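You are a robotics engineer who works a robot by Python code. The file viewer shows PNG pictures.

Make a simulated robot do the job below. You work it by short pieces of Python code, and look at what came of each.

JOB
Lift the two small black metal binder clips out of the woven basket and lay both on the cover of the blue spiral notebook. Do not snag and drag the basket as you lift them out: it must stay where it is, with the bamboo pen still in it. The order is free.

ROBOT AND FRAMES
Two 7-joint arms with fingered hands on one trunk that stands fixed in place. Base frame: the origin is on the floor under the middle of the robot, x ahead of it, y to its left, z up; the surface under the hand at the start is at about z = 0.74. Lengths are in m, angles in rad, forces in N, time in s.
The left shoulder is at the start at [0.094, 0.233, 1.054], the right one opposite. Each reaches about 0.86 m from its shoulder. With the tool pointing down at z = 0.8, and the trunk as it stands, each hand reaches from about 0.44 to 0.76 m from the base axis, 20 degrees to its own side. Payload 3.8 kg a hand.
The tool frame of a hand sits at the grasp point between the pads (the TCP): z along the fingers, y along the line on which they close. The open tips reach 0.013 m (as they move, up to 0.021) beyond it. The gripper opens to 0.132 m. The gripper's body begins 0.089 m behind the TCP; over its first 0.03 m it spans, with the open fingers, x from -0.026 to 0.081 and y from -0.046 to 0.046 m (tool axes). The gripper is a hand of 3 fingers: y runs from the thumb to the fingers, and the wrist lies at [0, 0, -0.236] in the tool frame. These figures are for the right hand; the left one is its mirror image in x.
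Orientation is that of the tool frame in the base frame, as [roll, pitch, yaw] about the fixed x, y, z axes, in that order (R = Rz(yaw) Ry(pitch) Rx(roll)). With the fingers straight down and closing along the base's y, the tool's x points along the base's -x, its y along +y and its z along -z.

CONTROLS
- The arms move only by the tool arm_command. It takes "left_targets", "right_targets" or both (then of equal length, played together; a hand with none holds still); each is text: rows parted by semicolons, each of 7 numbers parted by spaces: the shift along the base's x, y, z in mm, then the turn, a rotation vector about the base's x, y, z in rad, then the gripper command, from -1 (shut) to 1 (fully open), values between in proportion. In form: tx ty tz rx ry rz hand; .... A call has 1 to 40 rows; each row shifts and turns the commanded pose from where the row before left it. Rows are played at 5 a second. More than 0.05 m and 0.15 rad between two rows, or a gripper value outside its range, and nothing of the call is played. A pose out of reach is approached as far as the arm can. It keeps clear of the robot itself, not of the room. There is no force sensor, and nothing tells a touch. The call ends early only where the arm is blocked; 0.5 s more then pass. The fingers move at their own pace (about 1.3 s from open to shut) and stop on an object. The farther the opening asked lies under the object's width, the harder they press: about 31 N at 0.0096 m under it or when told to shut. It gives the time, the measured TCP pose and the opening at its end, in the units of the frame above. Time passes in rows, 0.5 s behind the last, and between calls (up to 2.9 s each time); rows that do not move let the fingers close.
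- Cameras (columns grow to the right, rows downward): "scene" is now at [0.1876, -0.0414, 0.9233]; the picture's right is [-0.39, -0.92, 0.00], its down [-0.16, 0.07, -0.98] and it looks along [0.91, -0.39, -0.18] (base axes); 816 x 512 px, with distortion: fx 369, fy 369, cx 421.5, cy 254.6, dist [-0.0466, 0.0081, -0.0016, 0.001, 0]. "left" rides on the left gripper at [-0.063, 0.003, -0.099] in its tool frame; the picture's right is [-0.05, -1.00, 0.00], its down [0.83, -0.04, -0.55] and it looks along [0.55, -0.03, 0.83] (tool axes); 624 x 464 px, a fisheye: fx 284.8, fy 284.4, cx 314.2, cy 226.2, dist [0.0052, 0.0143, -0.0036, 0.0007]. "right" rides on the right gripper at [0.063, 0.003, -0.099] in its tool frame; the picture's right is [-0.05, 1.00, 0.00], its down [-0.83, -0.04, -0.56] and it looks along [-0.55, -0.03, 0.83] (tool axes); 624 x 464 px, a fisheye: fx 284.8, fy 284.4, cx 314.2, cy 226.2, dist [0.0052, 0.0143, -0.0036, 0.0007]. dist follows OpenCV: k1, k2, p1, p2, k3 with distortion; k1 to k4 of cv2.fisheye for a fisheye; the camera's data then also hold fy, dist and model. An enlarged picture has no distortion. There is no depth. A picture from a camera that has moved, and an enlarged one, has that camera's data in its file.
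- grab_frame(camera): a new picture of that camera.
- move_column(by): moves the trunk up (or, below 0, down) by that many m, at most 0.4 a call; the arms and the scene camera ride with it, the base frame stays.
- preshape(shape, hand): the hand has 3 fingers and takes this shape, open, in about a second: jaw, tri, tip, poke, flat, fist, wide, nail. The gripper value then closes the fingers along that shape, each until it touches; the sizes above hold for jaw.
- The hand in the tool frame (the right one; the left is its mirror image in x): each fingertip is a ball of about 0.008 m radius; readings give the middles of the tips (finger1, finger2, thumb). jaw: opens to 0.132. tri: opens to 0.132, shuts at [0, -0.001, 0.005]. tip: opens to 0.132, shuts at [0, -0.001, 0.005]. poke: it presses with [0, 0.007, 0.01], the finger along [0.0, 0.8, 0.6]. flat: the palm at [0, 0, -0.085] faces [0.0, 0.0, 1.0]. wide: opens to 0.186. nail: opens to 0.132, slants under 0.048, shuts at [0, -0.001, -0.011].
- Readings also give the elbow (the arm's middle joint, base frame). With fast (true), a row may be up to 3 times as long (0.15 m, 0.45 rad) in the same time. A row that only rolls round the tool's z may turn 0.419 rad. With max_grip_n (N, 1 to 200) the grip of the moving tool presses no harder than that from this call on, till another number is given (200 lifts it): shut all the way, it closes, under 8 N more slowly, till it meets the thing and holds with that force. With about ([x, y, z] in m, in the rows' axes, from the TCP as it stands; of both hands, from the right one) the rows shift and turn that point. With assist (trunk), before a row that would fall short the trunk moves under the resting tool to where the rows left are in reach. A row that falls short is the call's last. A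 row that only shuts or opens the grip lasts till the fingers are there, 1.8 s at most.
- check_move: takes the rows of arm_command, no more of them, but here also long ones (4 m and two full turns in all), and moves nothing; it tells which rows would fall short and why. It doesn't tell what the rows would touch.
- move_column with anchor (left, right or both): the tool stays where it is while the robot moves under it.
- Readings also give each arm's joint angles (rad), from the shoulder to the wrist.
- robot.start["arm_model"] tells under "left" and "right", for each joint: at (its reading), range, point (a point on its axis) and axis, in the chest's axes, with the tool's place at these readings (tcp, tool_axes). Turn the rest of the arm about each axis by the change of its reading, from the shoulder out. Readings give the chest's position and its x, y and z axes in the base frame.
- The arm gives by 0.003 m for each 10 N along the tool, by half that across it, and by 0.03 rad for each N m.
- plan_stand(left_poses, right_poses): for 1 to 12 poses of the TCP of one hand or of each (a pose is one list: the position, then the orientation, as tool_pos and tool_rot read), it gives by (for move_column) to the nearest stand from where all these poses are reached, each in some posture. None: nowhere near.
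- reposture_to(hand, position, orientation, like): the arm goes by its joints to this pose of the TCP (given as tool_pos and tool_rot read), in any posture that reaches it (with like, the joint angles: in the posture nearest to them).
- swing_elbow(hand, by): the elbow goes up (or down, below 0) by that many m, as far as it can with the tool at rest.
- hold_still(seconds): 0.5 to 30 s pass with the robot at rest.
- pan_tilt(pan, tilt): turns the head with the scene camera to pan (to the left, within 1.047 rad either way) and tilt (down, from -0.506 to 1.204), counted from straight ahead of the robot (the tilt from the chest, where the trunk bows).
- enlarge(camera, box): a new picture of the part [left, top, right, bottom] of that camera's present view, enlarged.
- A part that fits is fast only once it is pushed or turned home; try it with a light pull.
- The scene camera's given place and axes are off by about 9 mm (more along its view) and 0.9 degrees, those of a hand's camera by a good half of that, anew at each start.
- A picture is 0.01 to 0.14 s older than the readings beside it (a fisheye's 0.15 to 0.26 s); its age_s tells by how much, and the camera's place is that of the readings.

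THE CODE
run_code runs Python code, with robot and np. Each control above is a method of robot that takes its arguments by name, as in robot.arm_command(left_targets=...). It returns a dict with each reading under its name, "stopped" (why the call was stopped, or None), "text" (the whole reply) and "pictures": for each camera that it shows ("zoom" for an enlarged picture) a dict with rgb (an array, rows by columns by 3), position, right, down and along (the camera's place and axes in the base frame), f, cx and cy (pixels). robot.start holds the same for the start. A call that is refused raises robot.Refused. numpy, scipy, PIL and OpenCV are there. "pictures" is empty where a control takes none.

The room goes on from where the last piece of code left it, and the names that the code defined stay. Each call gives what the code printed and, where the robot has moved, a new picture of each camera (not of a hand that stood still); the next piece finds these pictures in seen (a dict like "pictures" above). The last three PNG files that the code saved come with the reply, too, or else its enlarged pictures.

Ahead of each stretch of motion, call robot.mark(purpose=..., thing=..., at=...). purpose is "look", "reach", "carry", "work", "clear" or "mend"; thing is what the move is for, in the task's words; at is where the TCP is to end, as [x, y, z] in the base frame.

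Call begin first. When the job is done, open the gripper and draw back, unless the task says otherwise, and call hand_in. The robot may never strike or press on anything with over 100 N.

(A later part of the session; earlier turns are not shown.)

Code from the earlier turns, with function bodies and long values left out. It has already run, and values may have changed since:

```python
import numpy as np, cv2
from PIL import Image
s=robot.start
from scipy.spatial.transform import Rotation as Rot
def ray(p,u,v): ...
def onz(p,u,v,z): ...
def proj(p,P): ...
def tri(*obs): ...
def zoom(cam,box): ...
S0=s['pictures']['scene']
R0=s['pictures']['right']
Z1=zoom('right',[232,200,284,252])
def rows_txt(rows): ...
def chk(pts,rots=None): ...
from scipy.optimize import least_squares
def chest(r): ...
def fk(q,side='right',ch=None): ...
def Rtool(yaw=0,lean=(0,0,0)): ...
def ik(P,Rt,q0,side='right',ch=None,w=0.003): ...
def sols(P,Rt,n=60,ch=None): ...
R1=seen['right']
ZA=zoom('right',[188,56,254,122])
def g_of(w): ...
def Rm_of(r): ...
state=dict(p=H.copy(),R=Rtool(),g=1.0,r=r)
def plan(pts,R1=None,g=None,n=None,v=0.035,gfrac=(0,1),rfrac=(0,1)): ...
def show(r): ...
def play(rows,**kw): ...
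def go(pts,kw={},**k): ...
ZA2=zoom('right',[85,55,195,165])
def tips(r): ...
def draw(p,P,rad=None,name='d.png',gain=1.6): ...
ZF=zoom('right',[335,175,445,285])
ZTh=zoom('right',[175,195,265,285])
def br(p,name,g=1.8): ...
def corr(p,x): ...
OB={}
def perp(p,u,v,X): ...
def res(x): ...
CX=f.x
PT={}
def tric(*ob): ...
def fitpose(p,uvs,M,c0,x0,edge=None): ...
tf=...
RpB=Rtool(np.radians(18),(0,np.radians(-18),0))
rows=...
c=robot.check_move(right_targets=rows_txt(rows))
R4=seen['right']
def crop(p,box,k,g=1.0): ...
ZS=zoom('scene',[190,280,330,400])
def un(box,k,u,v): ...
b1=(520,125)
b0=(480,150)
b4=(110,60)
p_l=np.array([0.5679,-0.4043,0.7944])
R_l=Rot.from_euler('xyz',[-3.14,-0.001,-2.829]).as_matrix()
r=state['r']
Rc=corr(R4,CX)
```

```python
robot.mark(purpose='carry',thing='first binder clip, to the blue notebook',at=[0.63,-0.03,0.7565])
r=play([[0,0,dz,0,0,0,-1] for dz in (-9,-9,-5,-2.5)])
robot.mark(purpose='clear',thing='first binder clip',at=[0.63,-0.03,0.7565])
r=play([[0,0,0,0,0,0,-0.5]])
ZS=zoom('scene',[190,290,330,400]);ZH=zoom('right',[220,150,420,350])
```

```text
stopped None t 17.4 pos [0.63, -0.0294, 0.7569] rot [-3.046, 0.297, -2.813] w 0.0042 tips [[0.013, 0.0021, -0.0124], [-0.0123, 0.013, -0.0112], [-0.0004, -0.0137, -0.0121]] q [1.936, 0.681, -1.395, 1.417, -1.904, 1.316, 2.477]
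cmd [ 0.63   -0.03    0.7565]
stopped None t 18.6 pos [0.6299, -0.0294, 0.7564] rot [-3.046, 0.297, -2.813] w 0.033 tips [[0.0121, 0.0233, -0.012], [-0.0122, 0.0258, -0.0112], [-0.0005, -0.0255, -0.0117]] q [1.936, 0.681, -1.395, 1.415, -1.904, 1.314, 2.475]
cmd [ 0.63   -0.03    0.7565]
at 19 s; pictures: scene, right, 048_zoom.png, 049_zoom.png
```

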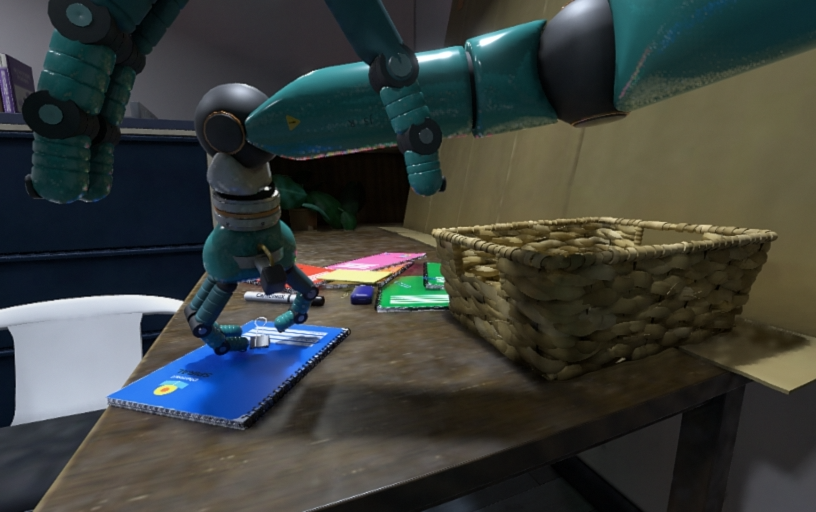

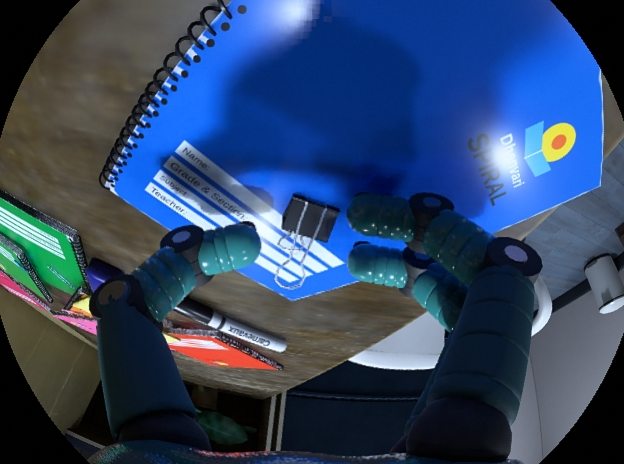

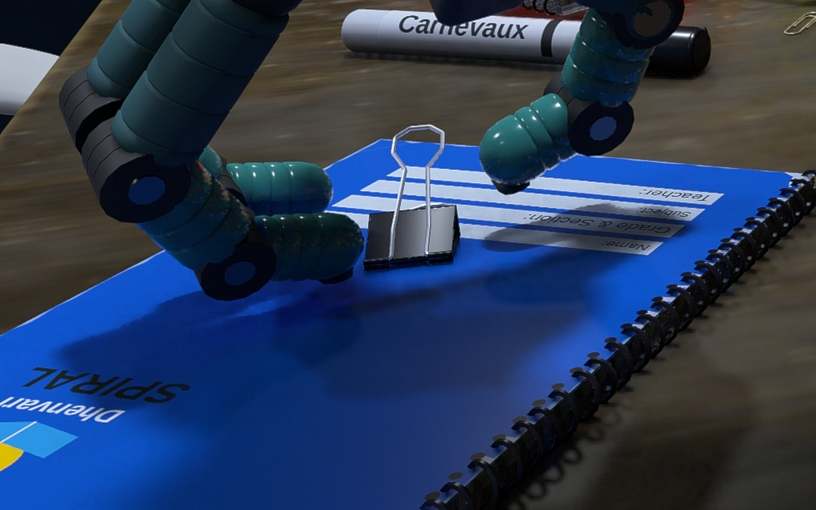

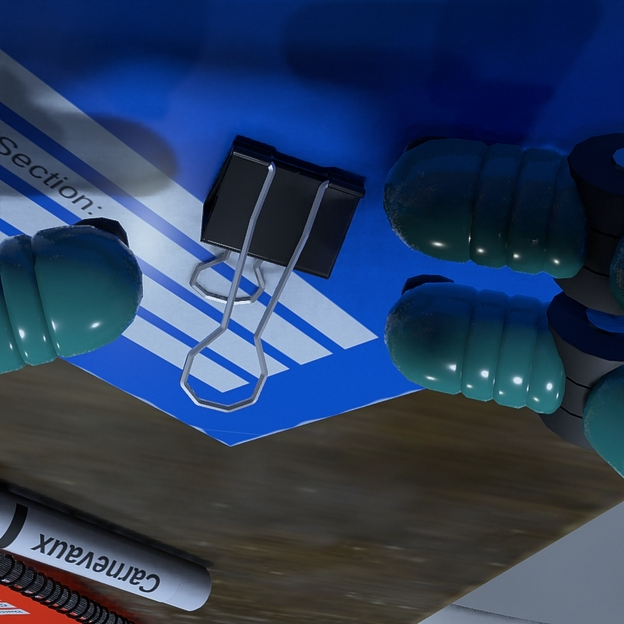

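```python
nm=['nL','L1','L2','L3','R3','R2','R1','nR']
a=[(326,402),(304,439),(305,476),(328,495),(364,495),(393,474),(394,437),(368,399)]
b=[(360,414),(338,449),(340,485),(363,500),(399,499),(420,482),(420,447),(397,411)]
c=[(299,376),(282,401),(282,431),(300,444),(323,443),(341,428),(341,400),(325,375)]
HA=[]
for n,u,v,w in zip(nm,a,b,c):
    X,e=tric((ZA,*u),(ZA2,*v),(Z1,*w));HA.append(X);print(n,X,e)
HA=np.array(HA)
sil=[(ZA,195,500),(ZA,225,610),(ZA,207,210),(ZA,308,605),(ZA2,245,450),(ZA2,343,620),(ZA2,243,215),(ZA2,427,600),(Z1,220,500),(Z1,271,490),(Z1,213,230),(Z1,243,610)]
def f(x):
    A=np.array([0.5,x[0],x[1]]);B=np.array([0.6,x[2],x[3]]);ax=(B-A)/np.linalg.norm(B-A);o_=[]
    for p,u,v in sil:
        o,d=ray(corr(p,CX),u,v);n=np.cross(d,ax);n/=np.linalg.norm(n);o_.append(abs((A-o)@n)-x[4])
    o_.append((x[1]-x[3])*0.3)
    return np.array(o_)
ff=least_squares(f,[-0.502,0.761,-0.502,0.761,0.005],x_scale=0.001);print(ff.x,ff.fun)
print('near rim',[onz(corr(R0,CX),u,v,0.866) for u,v in [(250,203),(290,201),(330,201)]])
print('near rim top',tri((corr(R0,CX),290,195),(S0,690,247)))
```

```text
nL [ 0.5237 -0.4841  0.7724] [0.0005, 0.0002, 0.0004]
L1 [ 0.5273 -0.4872  0.7749] [0.0003, 0.0003, 0.0003]
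L2 [ 0.5311 -0.4869  0.7784] [0.0005, 0.0004, 0.0002]
L3 [ 0.533  -0.4839  0.7799] [0.0006, 0.0004, 0.0003]
R3 [ 0.5334 -0.4798  0.7792] [0.0006, 0.0006, 0.0004]
R2 [ 0.5314 -0.4764  0.778 ] [0.0004, 0.0003, 0.0001]
R1 [ 0.5277 -0.4765  0.7748] [0.0003, 0.0003, 0.0002]
nR [ 0.5237 -0.4792  0.7724] [0.0003, 0.0002, 0.0002]
[-0.5023  0.7624 -0.5012  0.7624  0.0055] [-0.0002 -0.     -0.0002 -0.0006  0.0008  0.0002  0.0005  0.0007 -0.0008
 -0.0005  0.0001  0.0001  0.    ]
near rim [array([ 0.4205, -0.4566,  0.866 ]), array([ 0.4208, -0.4153,  0.866 ]), array([ 0.423 , -0.3754,  0.866 ])]
near rim top (array([ 0.4079, -0.4158,  0.8698]), [0.0041, 0.0041])
at 19 s; pictures: none, as the robot has not moved
```

```python
yawA=np.radians(-27.5);RA=Rtool(yawA)
pinA=np.array([0.5297,-0.4818,0.7795])
tA=pinA-RA@np.array([0.006,-0.0005,0]);print(tA)
robot.mark(purpose='clear',thing='first binder clip',at=[0.622,-0.06,0.845])
rows,*_=plan([(0.63,-0.031,0.79),(0.622,-0.06,0.845)],R1=Rtool(np.radians(10),(0,np.radians(-8),0)),n=5,rfrac=(0.3,1))
r=play(rows)
robot.mark(purpose='reach',thing='second binder clip, beside the pen',at=tA.tolist())
r=robot.preshape(shape='jaw',hand='right');show(r);state['g']=1.0
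rows,*_=plan([(0.605,-0.15,0.90),(0.575,-0.29,0.92),(0.543,-0.44,0.895),tA+[0,0,0.06],tA+[0,0,0.026]],R1=RA,g=g_of(0.017),v=0.034,rfrac=(0,0.8),gfrac=(0,0.45))
c=robot.check_move(right_targets=rows_txt(rows));print(len(rows),c['text'])
if 'every row' in c['text']:
    r=play(rows)
    ZA3=zoom('right',[230,130,400,300]);br(ZA3,'a3.png',1.7)
```

```text
[ 0.5353 -0.4841  0.7795]
stopped None t 20.1 pos [0.6218, -0.062, 0.8443] rot [-3.118, 0.14, -2.965] w 0.0334 tips [[0.0121, 0.0233, -0.012], [-0.0122, 0.0258, -0.0112], [-0.0005, -0.0255, -0.0117]] q [2.039, 0.752, -1.278, 1.339, -1.648, 1.539, 2.433]
cmd [ 0.622 -0.06   0.845]
stopped None t 21.0 pos [0.6218, -0.0624, 0.8443] rot [-3.118, 0.14, -2.965] w 0.1315 tips [[0.012, 0.0738, 0.0047], [-0.0126, 0.0728, 0.0051], [-0.0001, -0.0734, 0.0051]] q [2.039, 0.752, -1.278, 1.339, -1.649, 1.539, 2.433]
17 every row is in reach
right fingertips at the last pose, as now bent (base frame): [[0.558, -0.413, 0.801], [0.579, -0.425, 0.801], [0.501, -0.55, 0.801]]
stopped None t 24.7 pos [0.5365, -0.4849, 0.8056] rot [3.141, -0.002, 2.66] w 0.017 tips [[0.0117, 0.0165, 0.0048], [-0.0117, 0.0154, 0.0062], [-0.0003, -0.0179, 0.004]] q [1.6, 1.593, -1.187, 1.419, -1.422, 1.433, 2.272]
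cmd [ 0.5353 -0.4841  0.8055]
at 25 s; pictures: scene, right, a3.png
```

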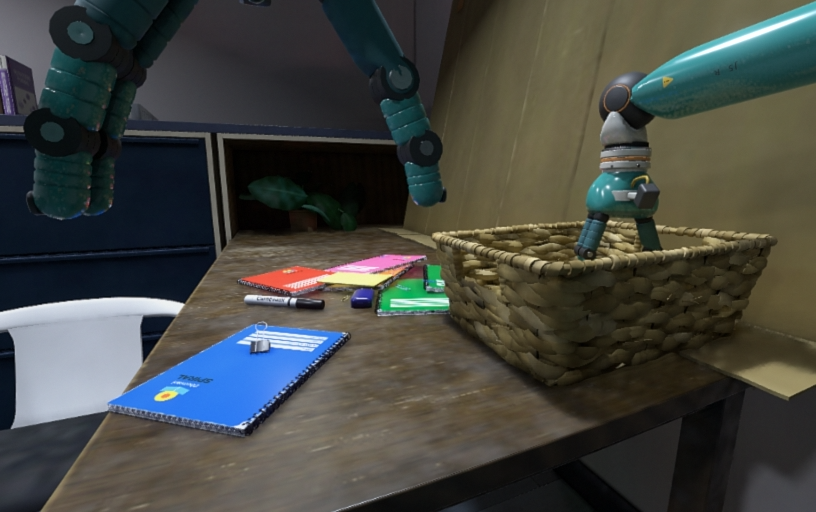

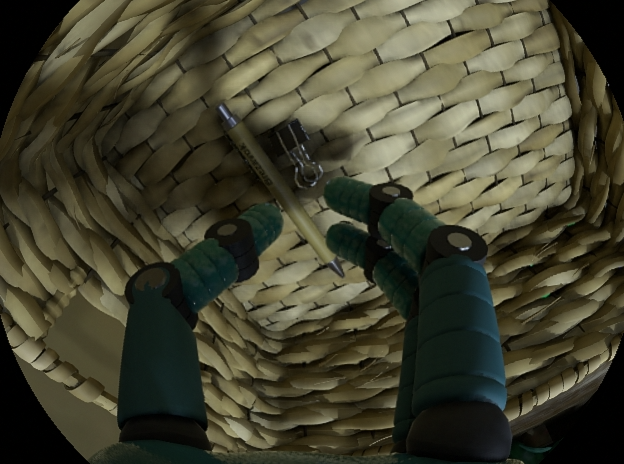

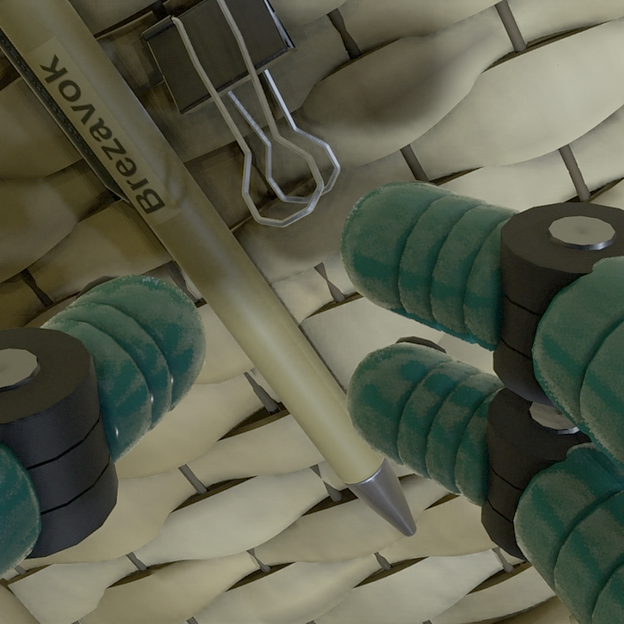

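```python
r=state['r'];T=tips(r);print(T)
Zc=corr(ZA3,CX)
print('tips pred',proj(Zc,T))
Rm=Rm_of(r)
for sl in (0,15,30,45):
    a_=np.radians(sl)
    J=[T[0]+Rm@np.array([0.0095,0.024*np.sin(a_),-0.024*np.cos(a_)]),T[2]+Rm@np.array([0.0095,-0.024*np.sin(a_),-0.024*np.cos(a_)])]
    print(sl,proj(Zc,J).ravel())
d=[(248,151),(245,193),(260,220),(282,225),(310,209),(322,190),(312,163),(275,137)]
print('loop pred',proj(Zc,HA).round(1).tolist())
for n,u,v,w,x in zip(nm,a,b,c if isinstance(c,list) else [(299,376),(282,401),(282,431),(300,444),(323,443),(341,428),(341,400),(325,375)],d):
    X,e=tric((ZA,*u),(ZA2,*v),(Z1,*w),(ZA3,*x));X2,e2=tric((ZA2,*v),(ZA3,*x));print(n,X,e,X2,e2)
```

```text
[[ 0.5338 -0.4649  0.8008]
 [ 0.554  -0.4767  0.7994]
 [ 0.5285 -0.5009  0.8016]]
tips pred [[406.1265 258.7229]
 [396.3784 408.4619]
 [135.2965 358.0869]]
0 [428.4431 289.0806  86.7887 411.7548]
15 [493.2379 281.7808  27.8681 409.5405]
30 [549.3818 266.8562 -21.7016 398.1409]
45 [591.4969 246.2891 -57.4985 379.253 ]
loop pred [[239.3, 174.2], [233.9, 211.0], [248.2, 241.2], [272.6, 246.5], [298.5, 233.2], [311.8, 207.8], [298.5, 177.7], [268.0, 157.5]]
nL [ 0.5229 -0.483   0.7732] [0.0013, 0.001, 0.0004, 0.0025] [ 0.5221 -0.481   0.7754] [0.0016, 0.0016]
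L1 [ 0.5267 -0.4861  0.7756] [0.001, 0.0009, 0.0006, 0.0022] [ 0.5258 -0.4838  0.7784] [0.0013, 0.0013]
L2 [ 0.5304 -0.4858  0.7791] [0.0011, 0.0009, 0.001, 0.0025] [ 0.5295 -0.4834  0.7813] [0.0014, 0.0014]
L3 [ 0.5323 -0.4829  0.7805] [0.0013, 0.0007, 0.0008, 0.0024] [ 0.5314 -0.481   0.7819] [0.0013, 0.0013]
R3 [ 0.5325 -0.4786  0.7801] [0.0015, 0.0007, 0.0011, 0.0027] [ 0.5314 -0.4765  0.7817] [0.0014, 0.0014]
R2 [ 0.5307 -0.4755  0.7789] [0.001, 0.0008, 0.0007, 0.002] [ 0.53   -0.4738  0.7806] [0.0012, 0.0012]
R1 [ 0.5272 -0.4753  0.7758] [0.0009, 0.0007, 0.0007, 0.0019] [ 0.5264 -0.4733  0.7787] [0.001, 0.001]
nR [ 0.523  -0.4783  0.7731] [0.0011, 0.0008, 0.0005, 0.0022] [ 0.5223 -0.4768  0.7747] [0.0014, 0.0014]
at 25 s; pictures: none, as the robot has not moved
```

```python
import glob,os
print(sorted(os.listdir('.')))
f27=glob.glob('**/027_zoom.png',recursive=True);print(f27,Image.open(f27[0]).info if f27 else None)
ZA4=zoom('right',[255,110,345,200]);br(ZA4,'a4.png',1.7)
ZT4=zoom('right',[245,160,385,300]);br(ZT4,'t4.png',1.7)
print({k:v for k,v in ZA4.items() if k!='rgb'},{k:v for k,v in ZA3.items() if k!='rgb'})
```

```text
['.link', '.mark', '.new', '.shown', 'a.png', 'a3.png', 'b.png', 'c.png', 'd.png', 'f.png', 'g.png', 'h.png', 'now.json', 'o.png', 'pics', 'printed.txt', 'r0.png', 't.png']
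['pics/027_zoom.png'] {}
{'position': array([ 0.482, -0.452,  0.904]), 'right': array([0.5069, 0.862 , 0.0005]), 'down': array([ 0.7196, -0.4234,  0.5504]), 'along': array([ 0.4746, -0.2786, -0.835 ]), 'f': 1802.2, 'cx': 409.7, 'cy': 790.5, 'age_s': 0.197} {'position': array([ 0.482, -0.452,  0.904]), 'right': array([0.5069, 0.862 , 0.0005]), 'down': array([ 0.7196, -0.4234,  0.5504]), 'along': array([ 0.4746, -0.2786, -0.835 ]), 'f': 975.3, 'cx': 308.8, 'cy': 355.2, 'age_s': 0.197}
at 25 s; pictures: a4.png, t4.png
```

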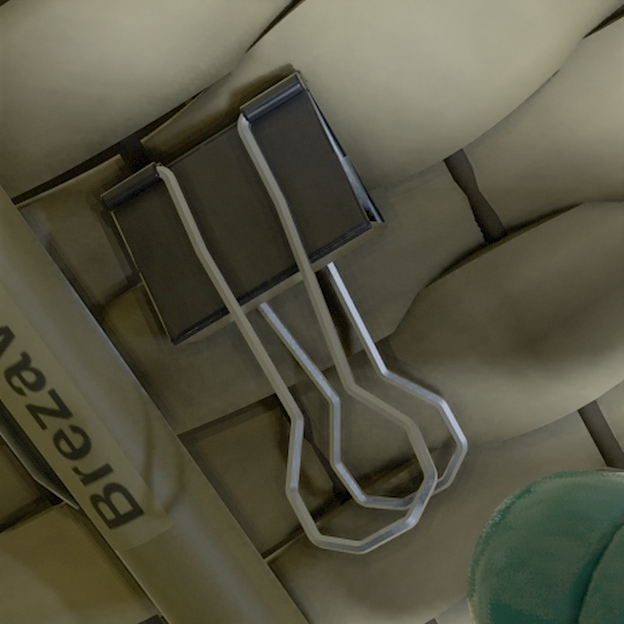

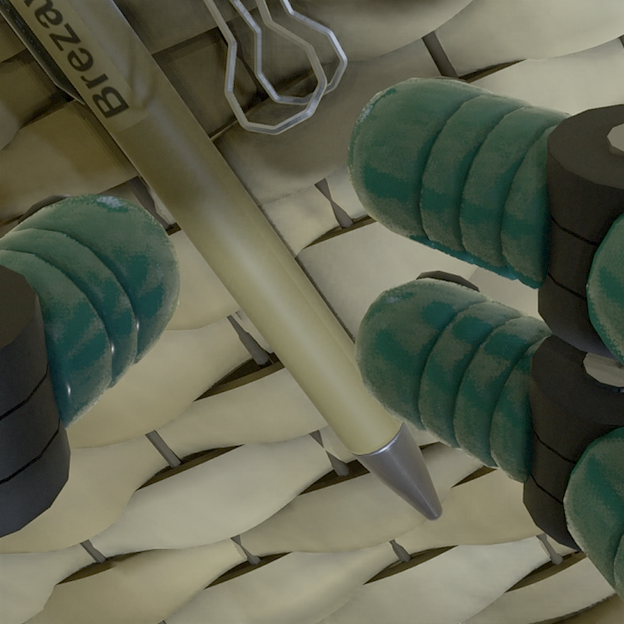

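```python
im=Image.open('pics/027_zoom.png');im.load();print(im.info,getattr(im,'text',None))
print([f for f in sorted(os.listdir('pics')) if f.startswith('027')])
```

```text
{} {}
['027_zoom.json', '027_zoom.png']
at 25 s; pictures: none, as the robot has not moved
```

```python
import json
j=json.load(open('pics/027_zoom.json'));print(j)
Z27={k:(np.array(v) if isinstance(v,list) else v) for k,v in j.items()}
```

```text
{'position': [0.5099, -0.421, 0.8523], 'right': [-0.2554, 0.9668, -0.0039], 'down': [0.8049, 0.2149, 0.5533], 'along': [0.5357, 0.1381, -0.833], 'f': 796.8, 'cx': 292.1, 'cy': 232.1, 'age_s': 0.195}
at 25 s; pictures: none, as the robot has not moved
```

```python
poses=[(R0,s['right_tool_pos'],s['right_tool_rot']),(R1,[0.5656,-0.41,0.9156],[3.138,0.001,-3.141]),(ZA2,[0.5742,-0.4077,0.79],[3.138,0.001,-3.141]),(Z27,[0.5696,-0.4043,0.7533],[-3.14,-0.003,-2.829]),(ZA4,[0.5365,-0.4849,0.8056],[3.141,-0.002,2.66]),(R4,[0.6291,-0.0291,0.7818],[-3.044,0.297,-2.813])]
cp=[];cr=[]
for p,t,e in poses:
    Rt=Rot.from_euler('xyz',e).as_matrix();cp.append(Rt.T@(p['position']-np.array(t)));cr.append(Rt.T@np.c_[p['right'],p['down'],p['along']]);print(cp[-1],cr[-1][:,2])
CP=np.mean(cp,0);CR=Rot.from_matrix(np.array(cr)).mean().as_matrix();print(CP,CR)
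def intool(p):
    q=dict(p);q['position']=CP;q['right'],q['down'],q['along']=CR.T;return q
FO2=[(ZF,205,226,[0.012,0.0262,-0.011]),(ZF,185,478,[-0.012,0.0259,-0.011]),(ZTh,382,318,[0,-0.0295,-0.0113]),
(R0,466.4,188.9,[0.012,0.074,0.005]),(R0,456.8,231.1,[-0.012,0.074,0.005]),(R0,153.6,225.8,[0,-0.075,0.004]),
(Z27,445,202,[0.012,0.0247,-0.011]),(Z27,436,334,[-0.012,0.0245,-0.011]),(Z27,83,286,[0,-0.026,-0.0115]),
(ZT4,429,157,[0.012,0.0163,0.005]),(ZT4,425,346,[-0.012,0.0160,0.005]),(ZT4,102,272,[0,-0.0176,0.004])]
OB2={}
for k,ob in OB.items(): OB2[k]=[(i,*o) for i,o in enumerate(ob)]
for k,uv in dict(Bm1=(212,190),Bm2=(348,216),Bs1=(192,290),Bs2=(330,316),Bup=(229,479)).items(): OB2[k].append((3,Z27,*uv))
for k,uv in dict(Am1=(105,200),Am2=(303,82),As1=(175,344),As2=(371,227),As2low=(384,222),Aup=(387,535)).items(): OB2[k].append((4,ZA4,*uv))
c3=[(299,376),(282,401),(282,431),(300,444),(323,443),(341,428),(341,400),(325,375)]
d4=[(297,420),(292,491),(317,540),(361,548),(411,522),(431,480),(411,424),(351,388)]
for n,u,v,w,x in zip(nm,a,b,c3,d4): OB2[n]=[(0,Z1,*w),(1,ZA,*u),(2,ZA2,*v),(4,ZA4,*x)]
def cam(p,x,i): return corr(corr(p,x[:6]),x[6+6*i:12+6*i])
def res2(x):
    out=[x[:3]/0.003,x[3:6]/0.006]
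    for i in range(5): out+= [x[6+6*i:9+6*i]/0.0006,x[9+6*i:12+6*i]/0.002]
    for p,u,v,X in FO2: out.append(perp(corr(intool(p),x[:6]),u,v,np.array(X))/0.0005)
    for k,ob in OB2.items():
        ob2=[(cam(p,x,i),u,v) for i,p,u,v in ob];X,_=tri(*ob2)
        for o in ob2: out.append(perp(*o,X)/0.0002)
    return np.concatenate(out)
f=least_squares(res2,np.r_[CX,np.zeros(30)],x_scale=0.002,max_nfev=15);X2=f.x;print(X2.reshape(-1,6),f.cost)
for p,u,v,X in FO2: print(perp(corr(intool(p),X2[:6]),u,v,np.array(X)))
P2={}
for k,ob in OB2.items():
    X,e=tri(*[(cam(p,X2,i),u,v) for i,p,u,v in ob]);P2[k]=X;print(k,X,e)
c4=cam(ZA4,X2,4);Rt4=np.c_[c4['right'],c4['down'],c4['along']]@(CR@Rot.from_rotvec(X2[3:6]).as_matrix()).T
t4=c4['position']-Rt4@(CP+CR@X2[:3]);print('true tcp',t4,Rot.from_matrix(Rt4).as_euler('xyz'))
```

```text
[ 0.0613  0.0041 -0.0991] [-0.5539 -0.0287  0.8321]
[ 0.0627  0.0041 -0.0991] [-0.5549 -0.0292  0.8315]
[ 0.0623  0.0041 -0.0979] [-0.5553 -0.0292  0.8312]
[ 0.0622  0.0023 -0.0988] [-0.5547 -0.032   0.8314]
[ 0.0637  0.004  -0.0983] [-0.5513 -0.0276  0.8339]
[ 0.0627  0.0019 -0.0998] [-0.5555 -0.0283  0.8312]
[ 0.0625  0.0034 -0.0988] [[-0.0519 -0.8307 -0.5542]
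 [ 0.9987 -0.043  -0.0292]
 [ 0.0004 -0.555   0.8318]]
[[ 0.0036 -0.0026 -0.0026 -0.0022  0.0022  0.0026]
 [-0.0002 -0.0005 -0.0002  0.0026  0.0005 -0.0024]
 [ 0.0003 -0.0006  0.0012 -0.0003 -0.0006  0.0015]
 [ 0.0003 -0.0005  0.0004  0.0001  0.0006  0.001 ]
 [ 0.001   0.0005 -0.0001 -0.0008  0.0014  0.0013]
 [-0.001   0.0019 -0.0007 -0.0022 -0.0019  0.0001]] 80.74210751951405
[ 0.0008 -0.0005  0.0006]
[ 0.0004 -0.0008  0.0005]
[-0.001   0.0014 -0.0001]
[-0.0001  0.0007 -0.0005]
[-0.0007  0.0003 -0.0007]
[-0.0007 -0.0002 -0.0006]
[0.0013 0.0003 0.0007]
[0.0003 0.0001 0.0002]
[ 0.0005 -0.0008  0.    ]
[0.0007 0.     0.0004]
[-0.0004  0.     -0.0003]
[-0.0002 -0.0007 -0.0003]
Bm1 [ 0.5653 -0.4133  0.7542] [0.0001, 0.0002, 0.0001, 0.0002]
Bm2 [ 0.5659 -0.3924  0.7528] [0.0003, 0.0002, 0.0001, 0.0004]
Bs1 [ 0.578  -0.4132  0.7619] [0.0002, 0.0001, 0.0001, 0.0001]
Bs2 [ 0.5786 -0.3922  0.7608] [0.0, 0.0001, 0.0001, 0.0001]
Bup [ 0.5975 -0.4025  0.7783] [0.0001, 0.0001, 0.0, 0.0001]
Blow [ 0.6058 -0.403   0.7529] [0.0002, 0.0001, 0.0]
Am1 [ 0.5044 -0.491   0.7564] [0.0003, 0.0001, 0.0004, 0.0002]
Am2 [ 0.5049 -0.472   0.7558] [0.0002, 0.0001, 0.0001, 0.0002]
As1 [ 0.5155 -0.4906  0.7645] [0.0001, 0.0001, 0.0001, 0.0001]
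As2 [ 0.5156 -0.4718  0.7642] [0.0001, 0.0002, 0.0001, 0.0002]
As2low [ 0.5183 -0.4724  0.7542] [0.0001, 0.0001, 0.0001, 0.0001]
Aup [ 0.5336 -0.4813  0.7781] [0.0003, 0.0003, 0.0003, 0.0003]
Alow [ 0.5412 -0.4817  0.7551] [0.0002, 0.0001, 0.0002]
nL [ 0.5242 -0.4837  0.7707] [0.0004, 0.0002, 0.0002, 0.0002]
L1 [ 0.5278 -0.4867  0.7734] [0.0003, 0.0001, 0.0002, 0.0003]
L2 [ 0.5315 -0.4864  0.7768] [0.0002, 0.0001, 0.0001, 0.0001]
L3 [ 0.5334 -0.4834  0.7783] [0.0002, 0.0003, 0.0002, 0.0002]
R3 [ 0.5337 -0.4792  0.7777] [0.0003, 0.0004, 0.0003, 0.0003]
R2 [ 0.5319 -0.476   0.7763] [0.0001, 0.0001, 0.0001, 0.0001]
R1 [ 0.5281 -0.4759  0.7732] [0.0002, 0.0001, 0.0002, 0.0001]
nR [ 0.5241 -0.4787  0.7706] [0.0002, 0.0002, 0.0001, 0.0001]
true tcp [ 0.536  -0.4853  0.8066] [-3.1411 -0.0034  2.6609]
at 25 s; pictures: none, as the robot has not moved
```

```python
tA=np.array([0.535,-0.4828,0.7785])
robot.mark(purpose='reach',thing='second binder clip, beside the pen',at=tA.tolist())
r=go([tA],n=5)
print(tips(r))
```

```text
stopped None t 26.0 pos [0.534, -0.4837, 0.779] rot [3.141, -0.002, 2.66] w 0.017 tips [[0.0117, 0.0165, 0.0048], [-0.0117, 0.0154, 0.0062], [-0.0003, -0.0179, 0.004]] q [1.553, 1.576, -1.199, 1.422, -1.435, 1.372, 2.278]
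cmd [ 0.535  -0.4828  0.7785]
[[ 0.5313 -0.4637  0.7742]
 [ 0.5515 -0.4755  0.7728]
 [ 0.526  -0.4997  0.775 ]]
at 26 s; pictures: scene, right
```

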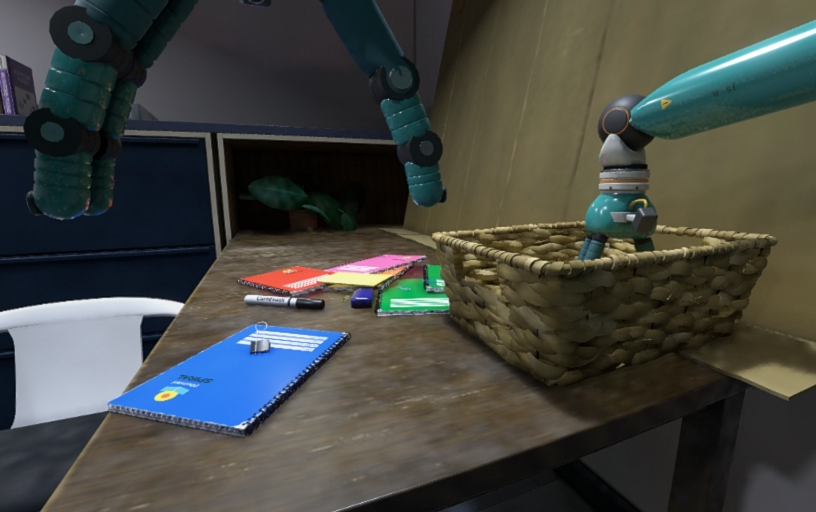

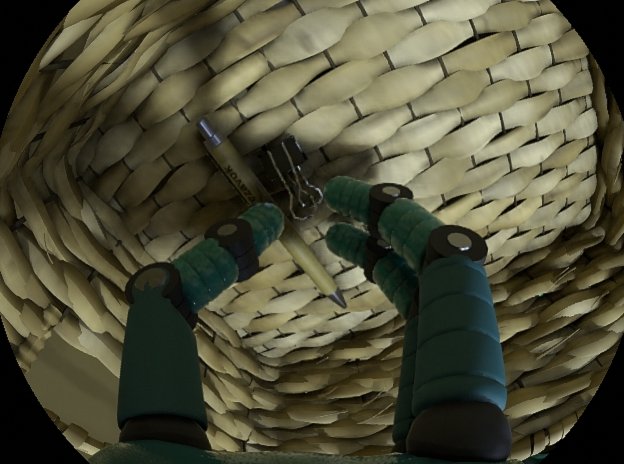

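```python
ZT5=zoom('right',[235,145,385,295]);br(ZT5,'t5.png',1.7)
print({k:v for k,v in ZT5.items() if k!='rgb'})
```

```text
{'position': array([ 0.4802, -0.452 ,  0.8777]), 'right': array([ 0.5075,  0.8617, -0.0007]), 'down': array([ 0.7174, -0.4221,  0.5542]), 'along': array([ 0.4772, -0.2818, -0.8324]), 'f': 1125.5, 'cx': 330.2, 'cy': 338.7, 'age_s': 0.21}
at 26 s; pictures: t5.png
```

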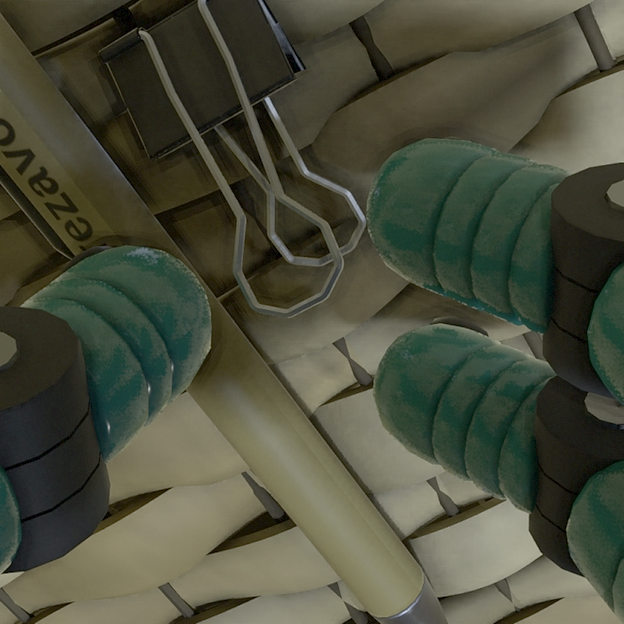

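```python
keys=['nL','L1','L2','L3','R3','R2','R1','nR','Am1','As1','As2']
uv5=[(241,218),(238,274),(257,309),(291,314),(326,294),(339,261),(324,224),(279,194),(101,57),(152,158),(295,75)]
def pnp_tool(p,keys,uvs,x0=None):
    pc=corr(intool(p),X2[:6]);M=np.array([P2[k] for k in keys]);c0=np.mean([P2[k] for k in ('L1','L2','R1','R2')],0)
    def tf(x,P): return (np.array(P)-c0)@(Rot.from_rotvec(x[3:]).as_matrix()@RA.T).T+x[:3]
    s_=least_squares(lambda x:(proj(pc,tf(x,M))-np.array(uvs)).ravel(),np.array([0.006,0,0.005,0,0,0]) if x0 is None else x0,x_scale=[.001]*3+[.05]*3)
    return s_,lambda P:tf(s_.x,P)
s5,tf5=pnp_tool(ZT5,keys,uv5);print(s5.x,s5.cost)
for k in keys: print(k,tf5(P2[k]))
pc=corr(intool(ZT5),X2[:6])
print(proj(pc,[[0.012,0.0163,0.005],[0,-0.0176,0.004]]))
# depth from the vertical step alone
d4d=dict(zip(nm,d4))
for k,uv in zip(keys[:8],uv5[:8]):
    pa=corr(intool(ZA4),X2[:6]);pa['position']=pa['position']+Rm_of(state['r']).T@np.array([0.0003,-0.0013,0.027])
    print(k,*tri((pc,*uv),(pa,*d4d[k])))
```

```text
[ 0.0063  0.      0.0037 -0.0293 -0.0186 -0.0399] 47.39490547396566
nL [ 0.01   -0.0048  0.0082]
L1 [ 0.0053 -0.0056  0.0054]
L2 [ 0.0024 -0.0037  0.0019]
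L3 [ 0.0023 -0.0002  0.0003]
R3 [0.0041 0.0037 0.0008]
R2 [0.0072 0.0055 0.0022]
R1 [0.0104 0.0039 0.0054]
nR [ 0.0125 -0.0005  0.0081]
Am1 [ 0.0233 -0.0205  0.0231]
As1 [ 0.0139 -0.0149  0.0148]
As2 [0.0232 0.0015 0.0147]
[[442.1416 204.384 ]
 [133.003  321.6827]]
nL [ 0.0127 -0.0046  0.0028] [0.0002, 0.0002]
L1 [ 0.0095 -0.0049 -0.0029] [0.0002, 0.0002]
L2 [ 0.0058 -0.0033 -0.0037] [0.0002, 0.0002]
L3 [ 0.0048  0.     -0.0034] [0.0003, 0.0003]
R3 [ 0.0061  0.0038 -0.002 ] [0.0002, 0.0002]
R2 [0.008  0.0053 0.0013] [0.0001, 0.0001]
R1 [ 0.0134  0.004  -0.0007] [0.0001, 0.0001]
nR [ 0.0146 -0.0005  0.0039] [0.0001, 0.0001]
at 26 s; pictures: none, as the robot has not moved
```

```python
r=play([[0,0,0,0,0,0,-1]],max_grip_n=3)
print(tips(r))
```

```text
stopped None t 27.3 pos [0.5337, -0.4837, 0.7791] rot [3.141, -0.002, 2.66] w 0.0012 tips [[0.012, 0.0107, 0.0066], [-0.0131, 0.0055, 0.0042], [-0.0008, -0.0103, 0.0044]] q [1.553, 1.576, -1.199, 1.422, -1.433, 1.37, 2.278]
cmd [ 0.535  -0.4828  0.7785]
[[ 0.528  -0.4686  0.7725]
 [ 0.5479 -0.4849  0.7749]
 [ 0.5296 -0.4932  0.7747]]
at 27 s; pictures: scene, right
```

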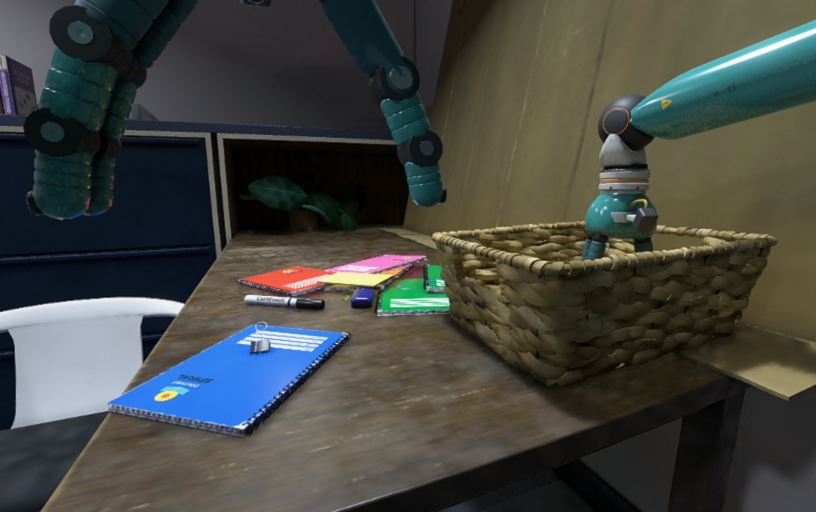

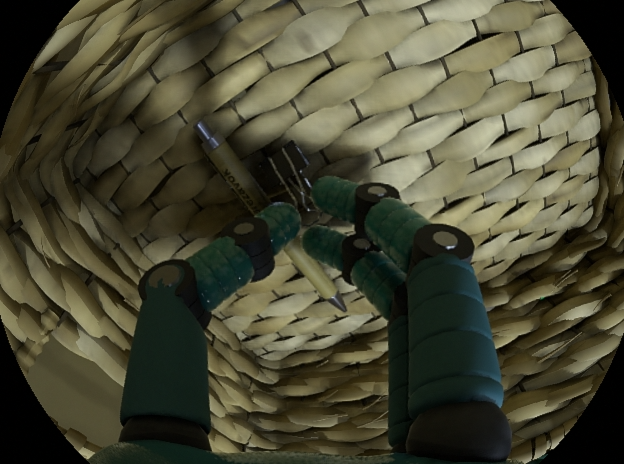

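```python
ZT6=zoom('right',[235,145,385,295]);br(ZT6,'t6.png',1.7)
```

```text
at 27 s; pictures: t6.png
```

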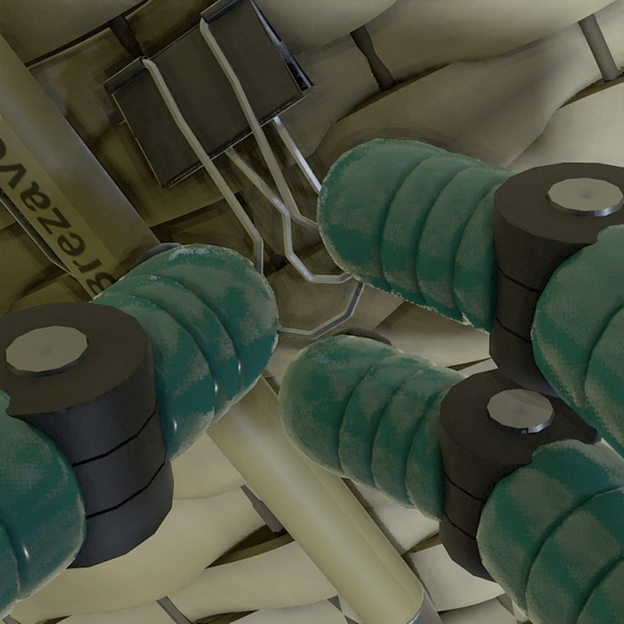

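```python
k6=['nL','L3','R3','R2','nR','Am1','As1','As2','As2low']
uv6=[(257,241),(312,335),(347,314),(360,282),(293,216),(107,88),(167,188),(305,96),(313,86)]
s6,tf6=pnp_tool(ZT6,k6,uv6);print(s6.x,s6.cost)
for k in keys+['Alow']: print(k,tf6(P2[k]))
c=robot.check_move(right_targets='0 0 0 0 0 0 -1');print(c['text'])
```

```text
[ 0.0039  0.0019  0.0034  0.0106 -0.0157 -0.0768] 16.76783611126463
nL [ 0.0074 -0.0032  0.0076]
L1 [ 0.0027 -0.0038  0.0049]
L2 [-0.0002 -0.0016  0.0014]
L3 [-0.0001  0.002  -0.0001]
R3 [0.0018 0.0057 0.0006]
R2 [0.005  0.0074 0.0021]
R1 [0.0082 0.0055 0.0052]
nR [0.0101 0.001  0.0078]
Am1 [ 0.0201 -0.02    0.0219]
As1 [ 0.011  -0.0138  0.0138]
As2 [0.0208 0.0023 0.0143]
Alow [-0.0062  0.0073  0.0231]
every row is in reach
right fingertips at the last pose, as now bent (base frame): [[0.529, -0.468, 0.773], [0.548, -0.485, 0.775], [0.53, -0.492, 0.775]]
at 27 s; pictures: scene
```

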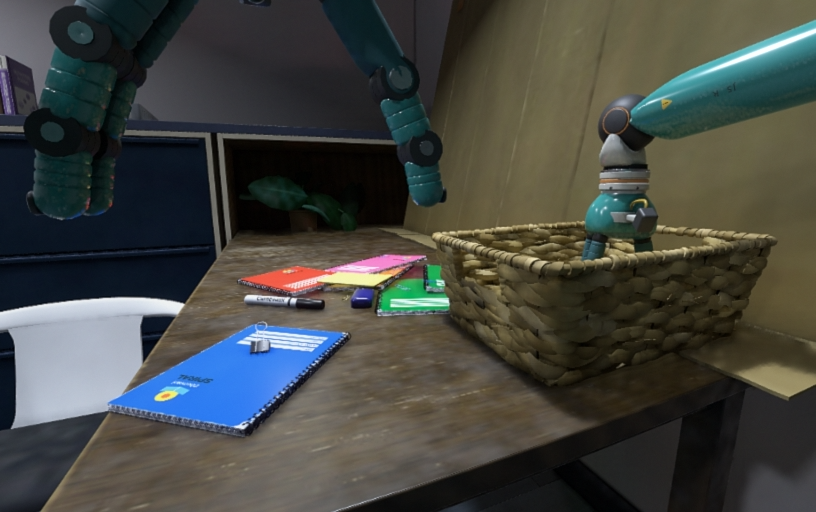

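```python
robot.mark(purpose='carry',thing='second binder clip, to the blue notebook',at=[0.58,-0.01,0.775])
r=play([[0,1,3,0,0,0,-1],[1,5,5,0,0,0,-1],[1,8,6,0,0,0,-1],[2,9,6,0,0,0,-1],[1,5,4,0,0,0,-1]])
ZT7=zoom('right',[235,145,385,295]);br(ZT7,'t7.png',1.7)
```

```text
stopped None t 28.8 pos [0.5399, -0.4559, 0.8027] rot [3.141, 0.0, 2.66] w 0.0002 tips [[0.012, 0.006, 0.0042], [-0.0122, 0.0038, 0.0053], [0.0002, -0.0075, 0.0042]] q [1.606, 1.564, -1.175, 1.477, -1.447, 1.435, 2.36]
cmd [ 0.54   -0.4548  0.8025]
at 29 s; pictures: scene, right, t7.png
```

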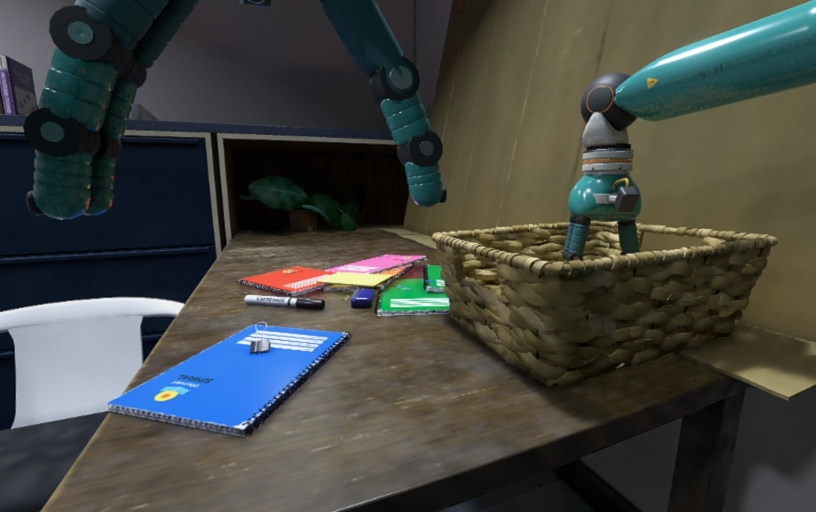

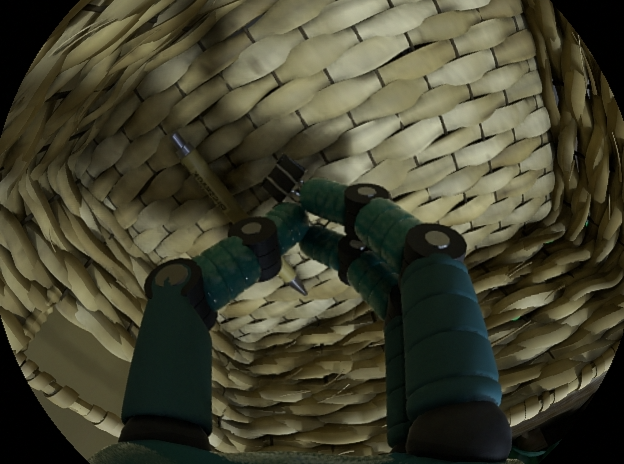

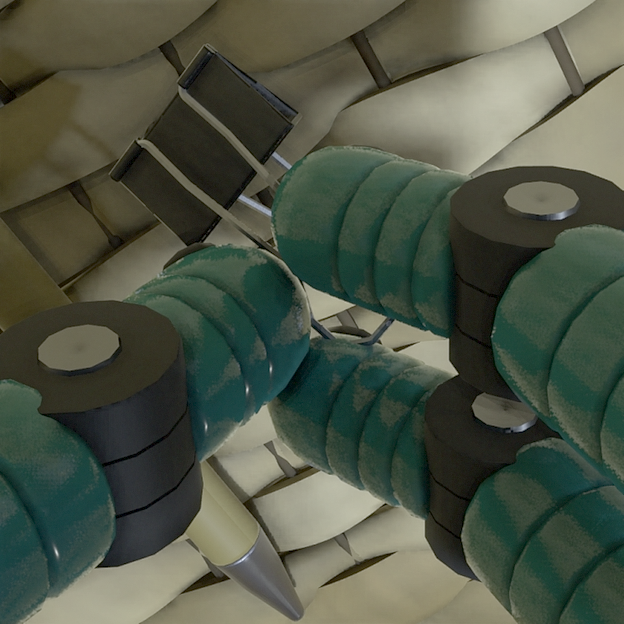

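```python
k7=['Am1','Am2','As2','As2low']
s7,tf7=pnp_tool(ZT7,k7,[(112,177),(209,47),(292,124),(300,117)],x0=s6.x);print(s7.x,s7.cost)
for k in keys+['Alow']: print(k,tf7(P2[k]))
ZU7=zoom('right',[255,150,345,240]);br(ZU7,'u7.png',1.9)
r=robot.hold_still(seconds=2.0);show(r);state['r']=r
ZU8=zoom('right',[255,150,345,240]);br(ZU8,'u8.png',1.9)
```

```text
[ 0.0019  0.0063  0.004   0.1225 -0.0864 -0.3626] 1.1914633570460955
nL [ 0.0034 -0.      0.0078]
L1 [-0.001   0.001   0.0047]
L2 [-0.0029  0.0043  0.0013]
L3 [-0.0017  0.0079  0.0004]
R3 [0.0011 0.0108 0.0016]
R2 [0.0045 0.0114 0.0034]
R1 [0.0068 0.0083 0.0065]
nR [0.0071 0.0032 0.0086]
Am1 [ 0.0096 -0.0211  0.0206]
As1 [ 0.0033 -0.0117  0.0128]
As2 [0.0172 0.0008 0.0158]
Alow [-0.0081  0.0124  0.0236]
stopped None t 30.8 pos [0.5396, -0.4561, 0.8023] rot [3.141, -0.002, 2.66] w 0.0002 tips [[0.0123, 0.0055, 0.0057], [-0.0119, 0.0024, 0.005], [-0.0008, -0.0057, 0.003]] q [1.604, 1.566, -1.176, 1.477, -1.447, 1.435, 2.358]
at 31 s; pictures: scene, u7.png, u8.png
```

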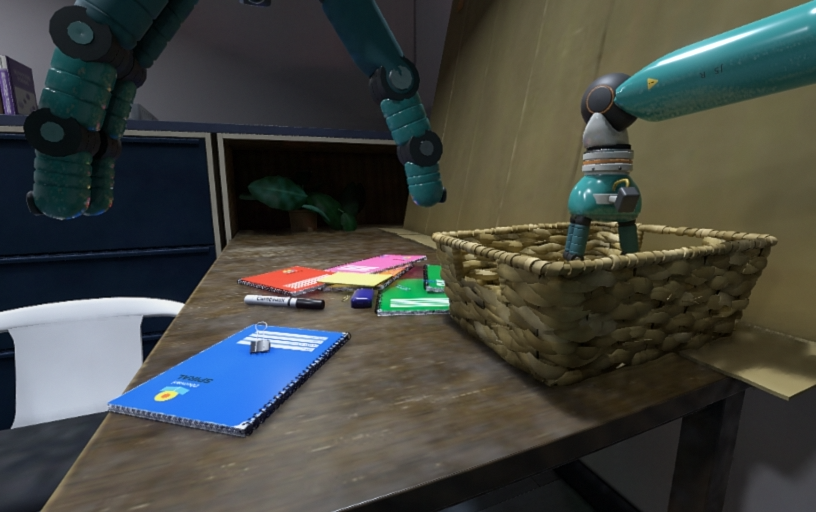

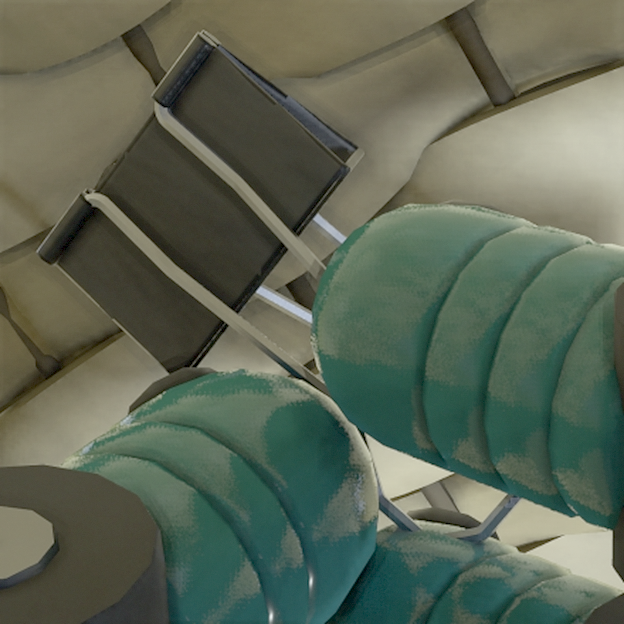

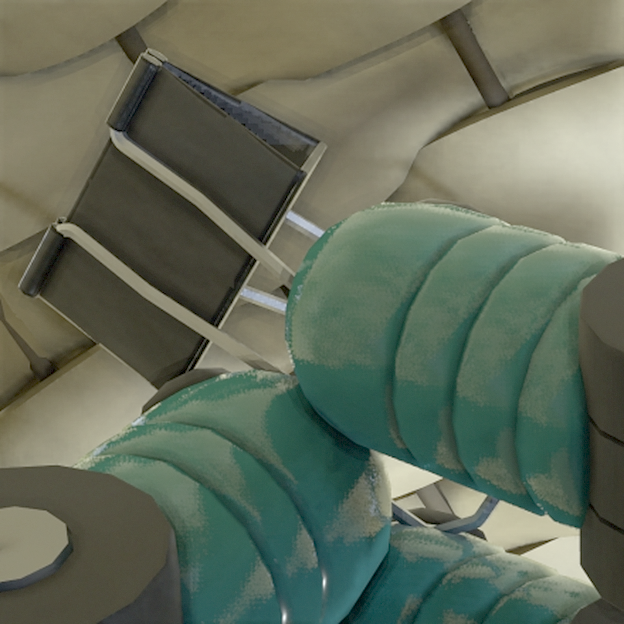

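```python
ks=['Am1','Am2','As2','As2low','L3','R3','R2']
for P_,uv in ((ZU7,[(45,258),(210,40),(348,168),(363,152),(420,535),(483,535),(515,495)]),(ZU8,[(28,292),(155,57),(303,174),(326,146),(420,525),(474,525),(496,499)])):
    s8,tf8=pnp_tool(P_,ks,uv,x0=s7.x);print(s8.x,s8.cost,s8.fun.round(0))
    for k in keys+['Alow']: print('  ',k,tf8(P2[k]))
pc=corr(intool(ZU8),X2[:6]);im=np.clip(255*(ZU8['rgb']/255.)**(1/1.9),0,255).astype(np.uint8).copy()
cv2.polylines(im,[np.round(proj(pc,tf8([P2[k] for k in nm]))).astype(np.int32)],False,(255,0,0),1)
cv2.circle(im,tuple(np.round(proj(pc,tf8(P2['Alow']))[0]).astype(int).tolist()),4,(255,255,0),1)
Image.fromarray(im).save('u8.png')
```

```text
[-0.0003  0.0044  0.0039  0.0172  0.0034 -0.335 ] 1812.1233645469567 [ -3. -16.   3.  -1.  -7.  18.   3.   5.  19.  34.   3. -10. -19. -30.]
   nL [ 0.0018 -0.0015  0.0081]
   L1 [-0.0028 -0.0008  0.0054]
   L2 [-0.0052  0.0021  0.002 ]
   L3 [-0.0043  0.0056  0.0006]
   R3 [-0.0014  0.0087  0.0012]
   R2 [0.0022 0.0095 0.0026]
   R1 [0.0048 0.0068 0.0057]
   nR [0.0055 0.0019 0.0082]
   Am1 [ 0.0101 -0.0211  0.022 ]
   As1 [ 0.0027 -0.0126  0.0141]
   As2 [0.0164 0.0004 0.0145]
   Alow [-0.0084  0.012   0.0239]
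[-0.0009  0.0038  0.0052 -0.0027  0.0883 -0.468 ] 2374.410902217109 [ -4. -20.   3.   2.  -5.  22.   3.   4.  17.  39.   3.  -8. -16. -40.]
   nL [ 0.0008 -0.0024  0.0092]
   L1 [-0.004  -0.0011  0.0069]
   L2 [-0.0062  0.0022  0.0037]
   L3 [-0.005   0.0055  0.0022]
   R3 [-0.0017  0.0082  0.0025]
   R2 [0.0021 0.0085 0.0036]
   R1 [0.0046 0.0055 0.0065]
   nR [0.0048 0.0005 0.0089]
   Am1 [ 0.0076 -0.0229  0.0225]
   As1 [ 0.0007 -0.0135  0.0152]
   As2 [ 0.0159 -0.0024  0.0143]
   Alow [-0.0061  0.0123  0.0257]
at 31 s; pictures: u8.png
```

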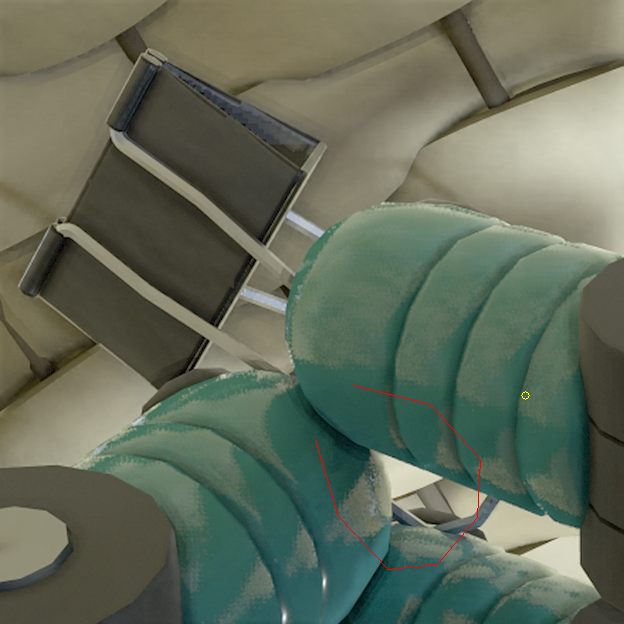

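```python
ks=['Am1','Am2','As2','As2low','L2','L3','R3']
for P_,uv in ((ZU7,[(45,258),(210,40),(348,168),(363,152),(420,535),(483,535),(515,495)]),(ZU8,[(28,292),(155,57),(303,174),(326,146),(420,525),(474,525),(496,499)])):
    s8,tf8=pnp_tool(P_,ks,uv,x0=s7.x);print(s8.x,s8.cost,s8.fun.round(0))
    for k in keys+['Alow']: print('  ',k,tf8(P2[k]))
r=robot.hold_still(seconds=2.0);show(r);state['r']=r
ZU9=zoom('right',[255,150,345,240]);br(ZU9,'u9.png',1.9)
```

```text
[ 0.0004  0.0064  0.0063  0.1247 -0.0449 -0.3654] 112.64409472214878 [ 2. -2. -0.  1.  1.  2. -2. -1.  2.  8. -7.  0.  4. -8.]
   nL [0.0021 0.0001 0.0099]
   L1 [-0.0024  0.0012  0.0071]
   L2 [-0.0044  0.0045  0.0038]
   L3 [-0.0033  0.0081  0.0028]
   R3 [-0.0004  0.011   0.0039]
   R2 [0.0031 0.0115 0.0056]
   R1 [0.0055 0.0085 0.0086]
   nR [0.0058 0.0033 0.0106]
   Am1 [ 0.0089 -0.0211  0.0223]
   As1 [ 0.0023 -0.0116  0.0149]
   As2 [0.0162 0.0008 0.0175]
   Alow [-0.0087  0.0123  0.0263]
[-0.0002  0.0054  0.0077  0.0905  0.0477 -0.5058] 431.79304193434314 [  2.  -6.  -0.   3.   1.   5.  -2.  -3.  -2.  15.  -6.   5.   8. -20.]
   nL [ 0.001  -0.001   0.0113]
   L1 [-0.0036  0.0006  0.0089]
   L2 [-0.0054  0.0042  0.0058]
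   L3 [-0.004   0.0075  0.0046]
   R3 [-0.0007  0.0101  0.0054]
   R2 [0.003  0.0101 0.0067]
   R1 [0.0053 0.0068 0.0094]
   nR [0.0052 0.0017 0.0115]
   Am1 [ 0.0061 -0.0229  0.0233]
   As1 [ 0.0001 -0.0127  0.0164]
   As2 [ 0.0158 -0.0022  0.0173]
   Alow [-0.0063  0.0126  0.0285]
stopped None t 32.8 pos [0.5396, -0.4561, 0.8023] rot [3.141, -0.002, 2.66] w 0.0002 tips [[0.0123, 0.0055, 0.0057], [-0.0119, 0.0024, 0.005], [-0.0008, -0.0057, 0.003]] q [1.604, 1.566, -1.176, 1.477, -1.447, 1.435, 2.358]
at 33 s; pictures: scene, u9.png
```

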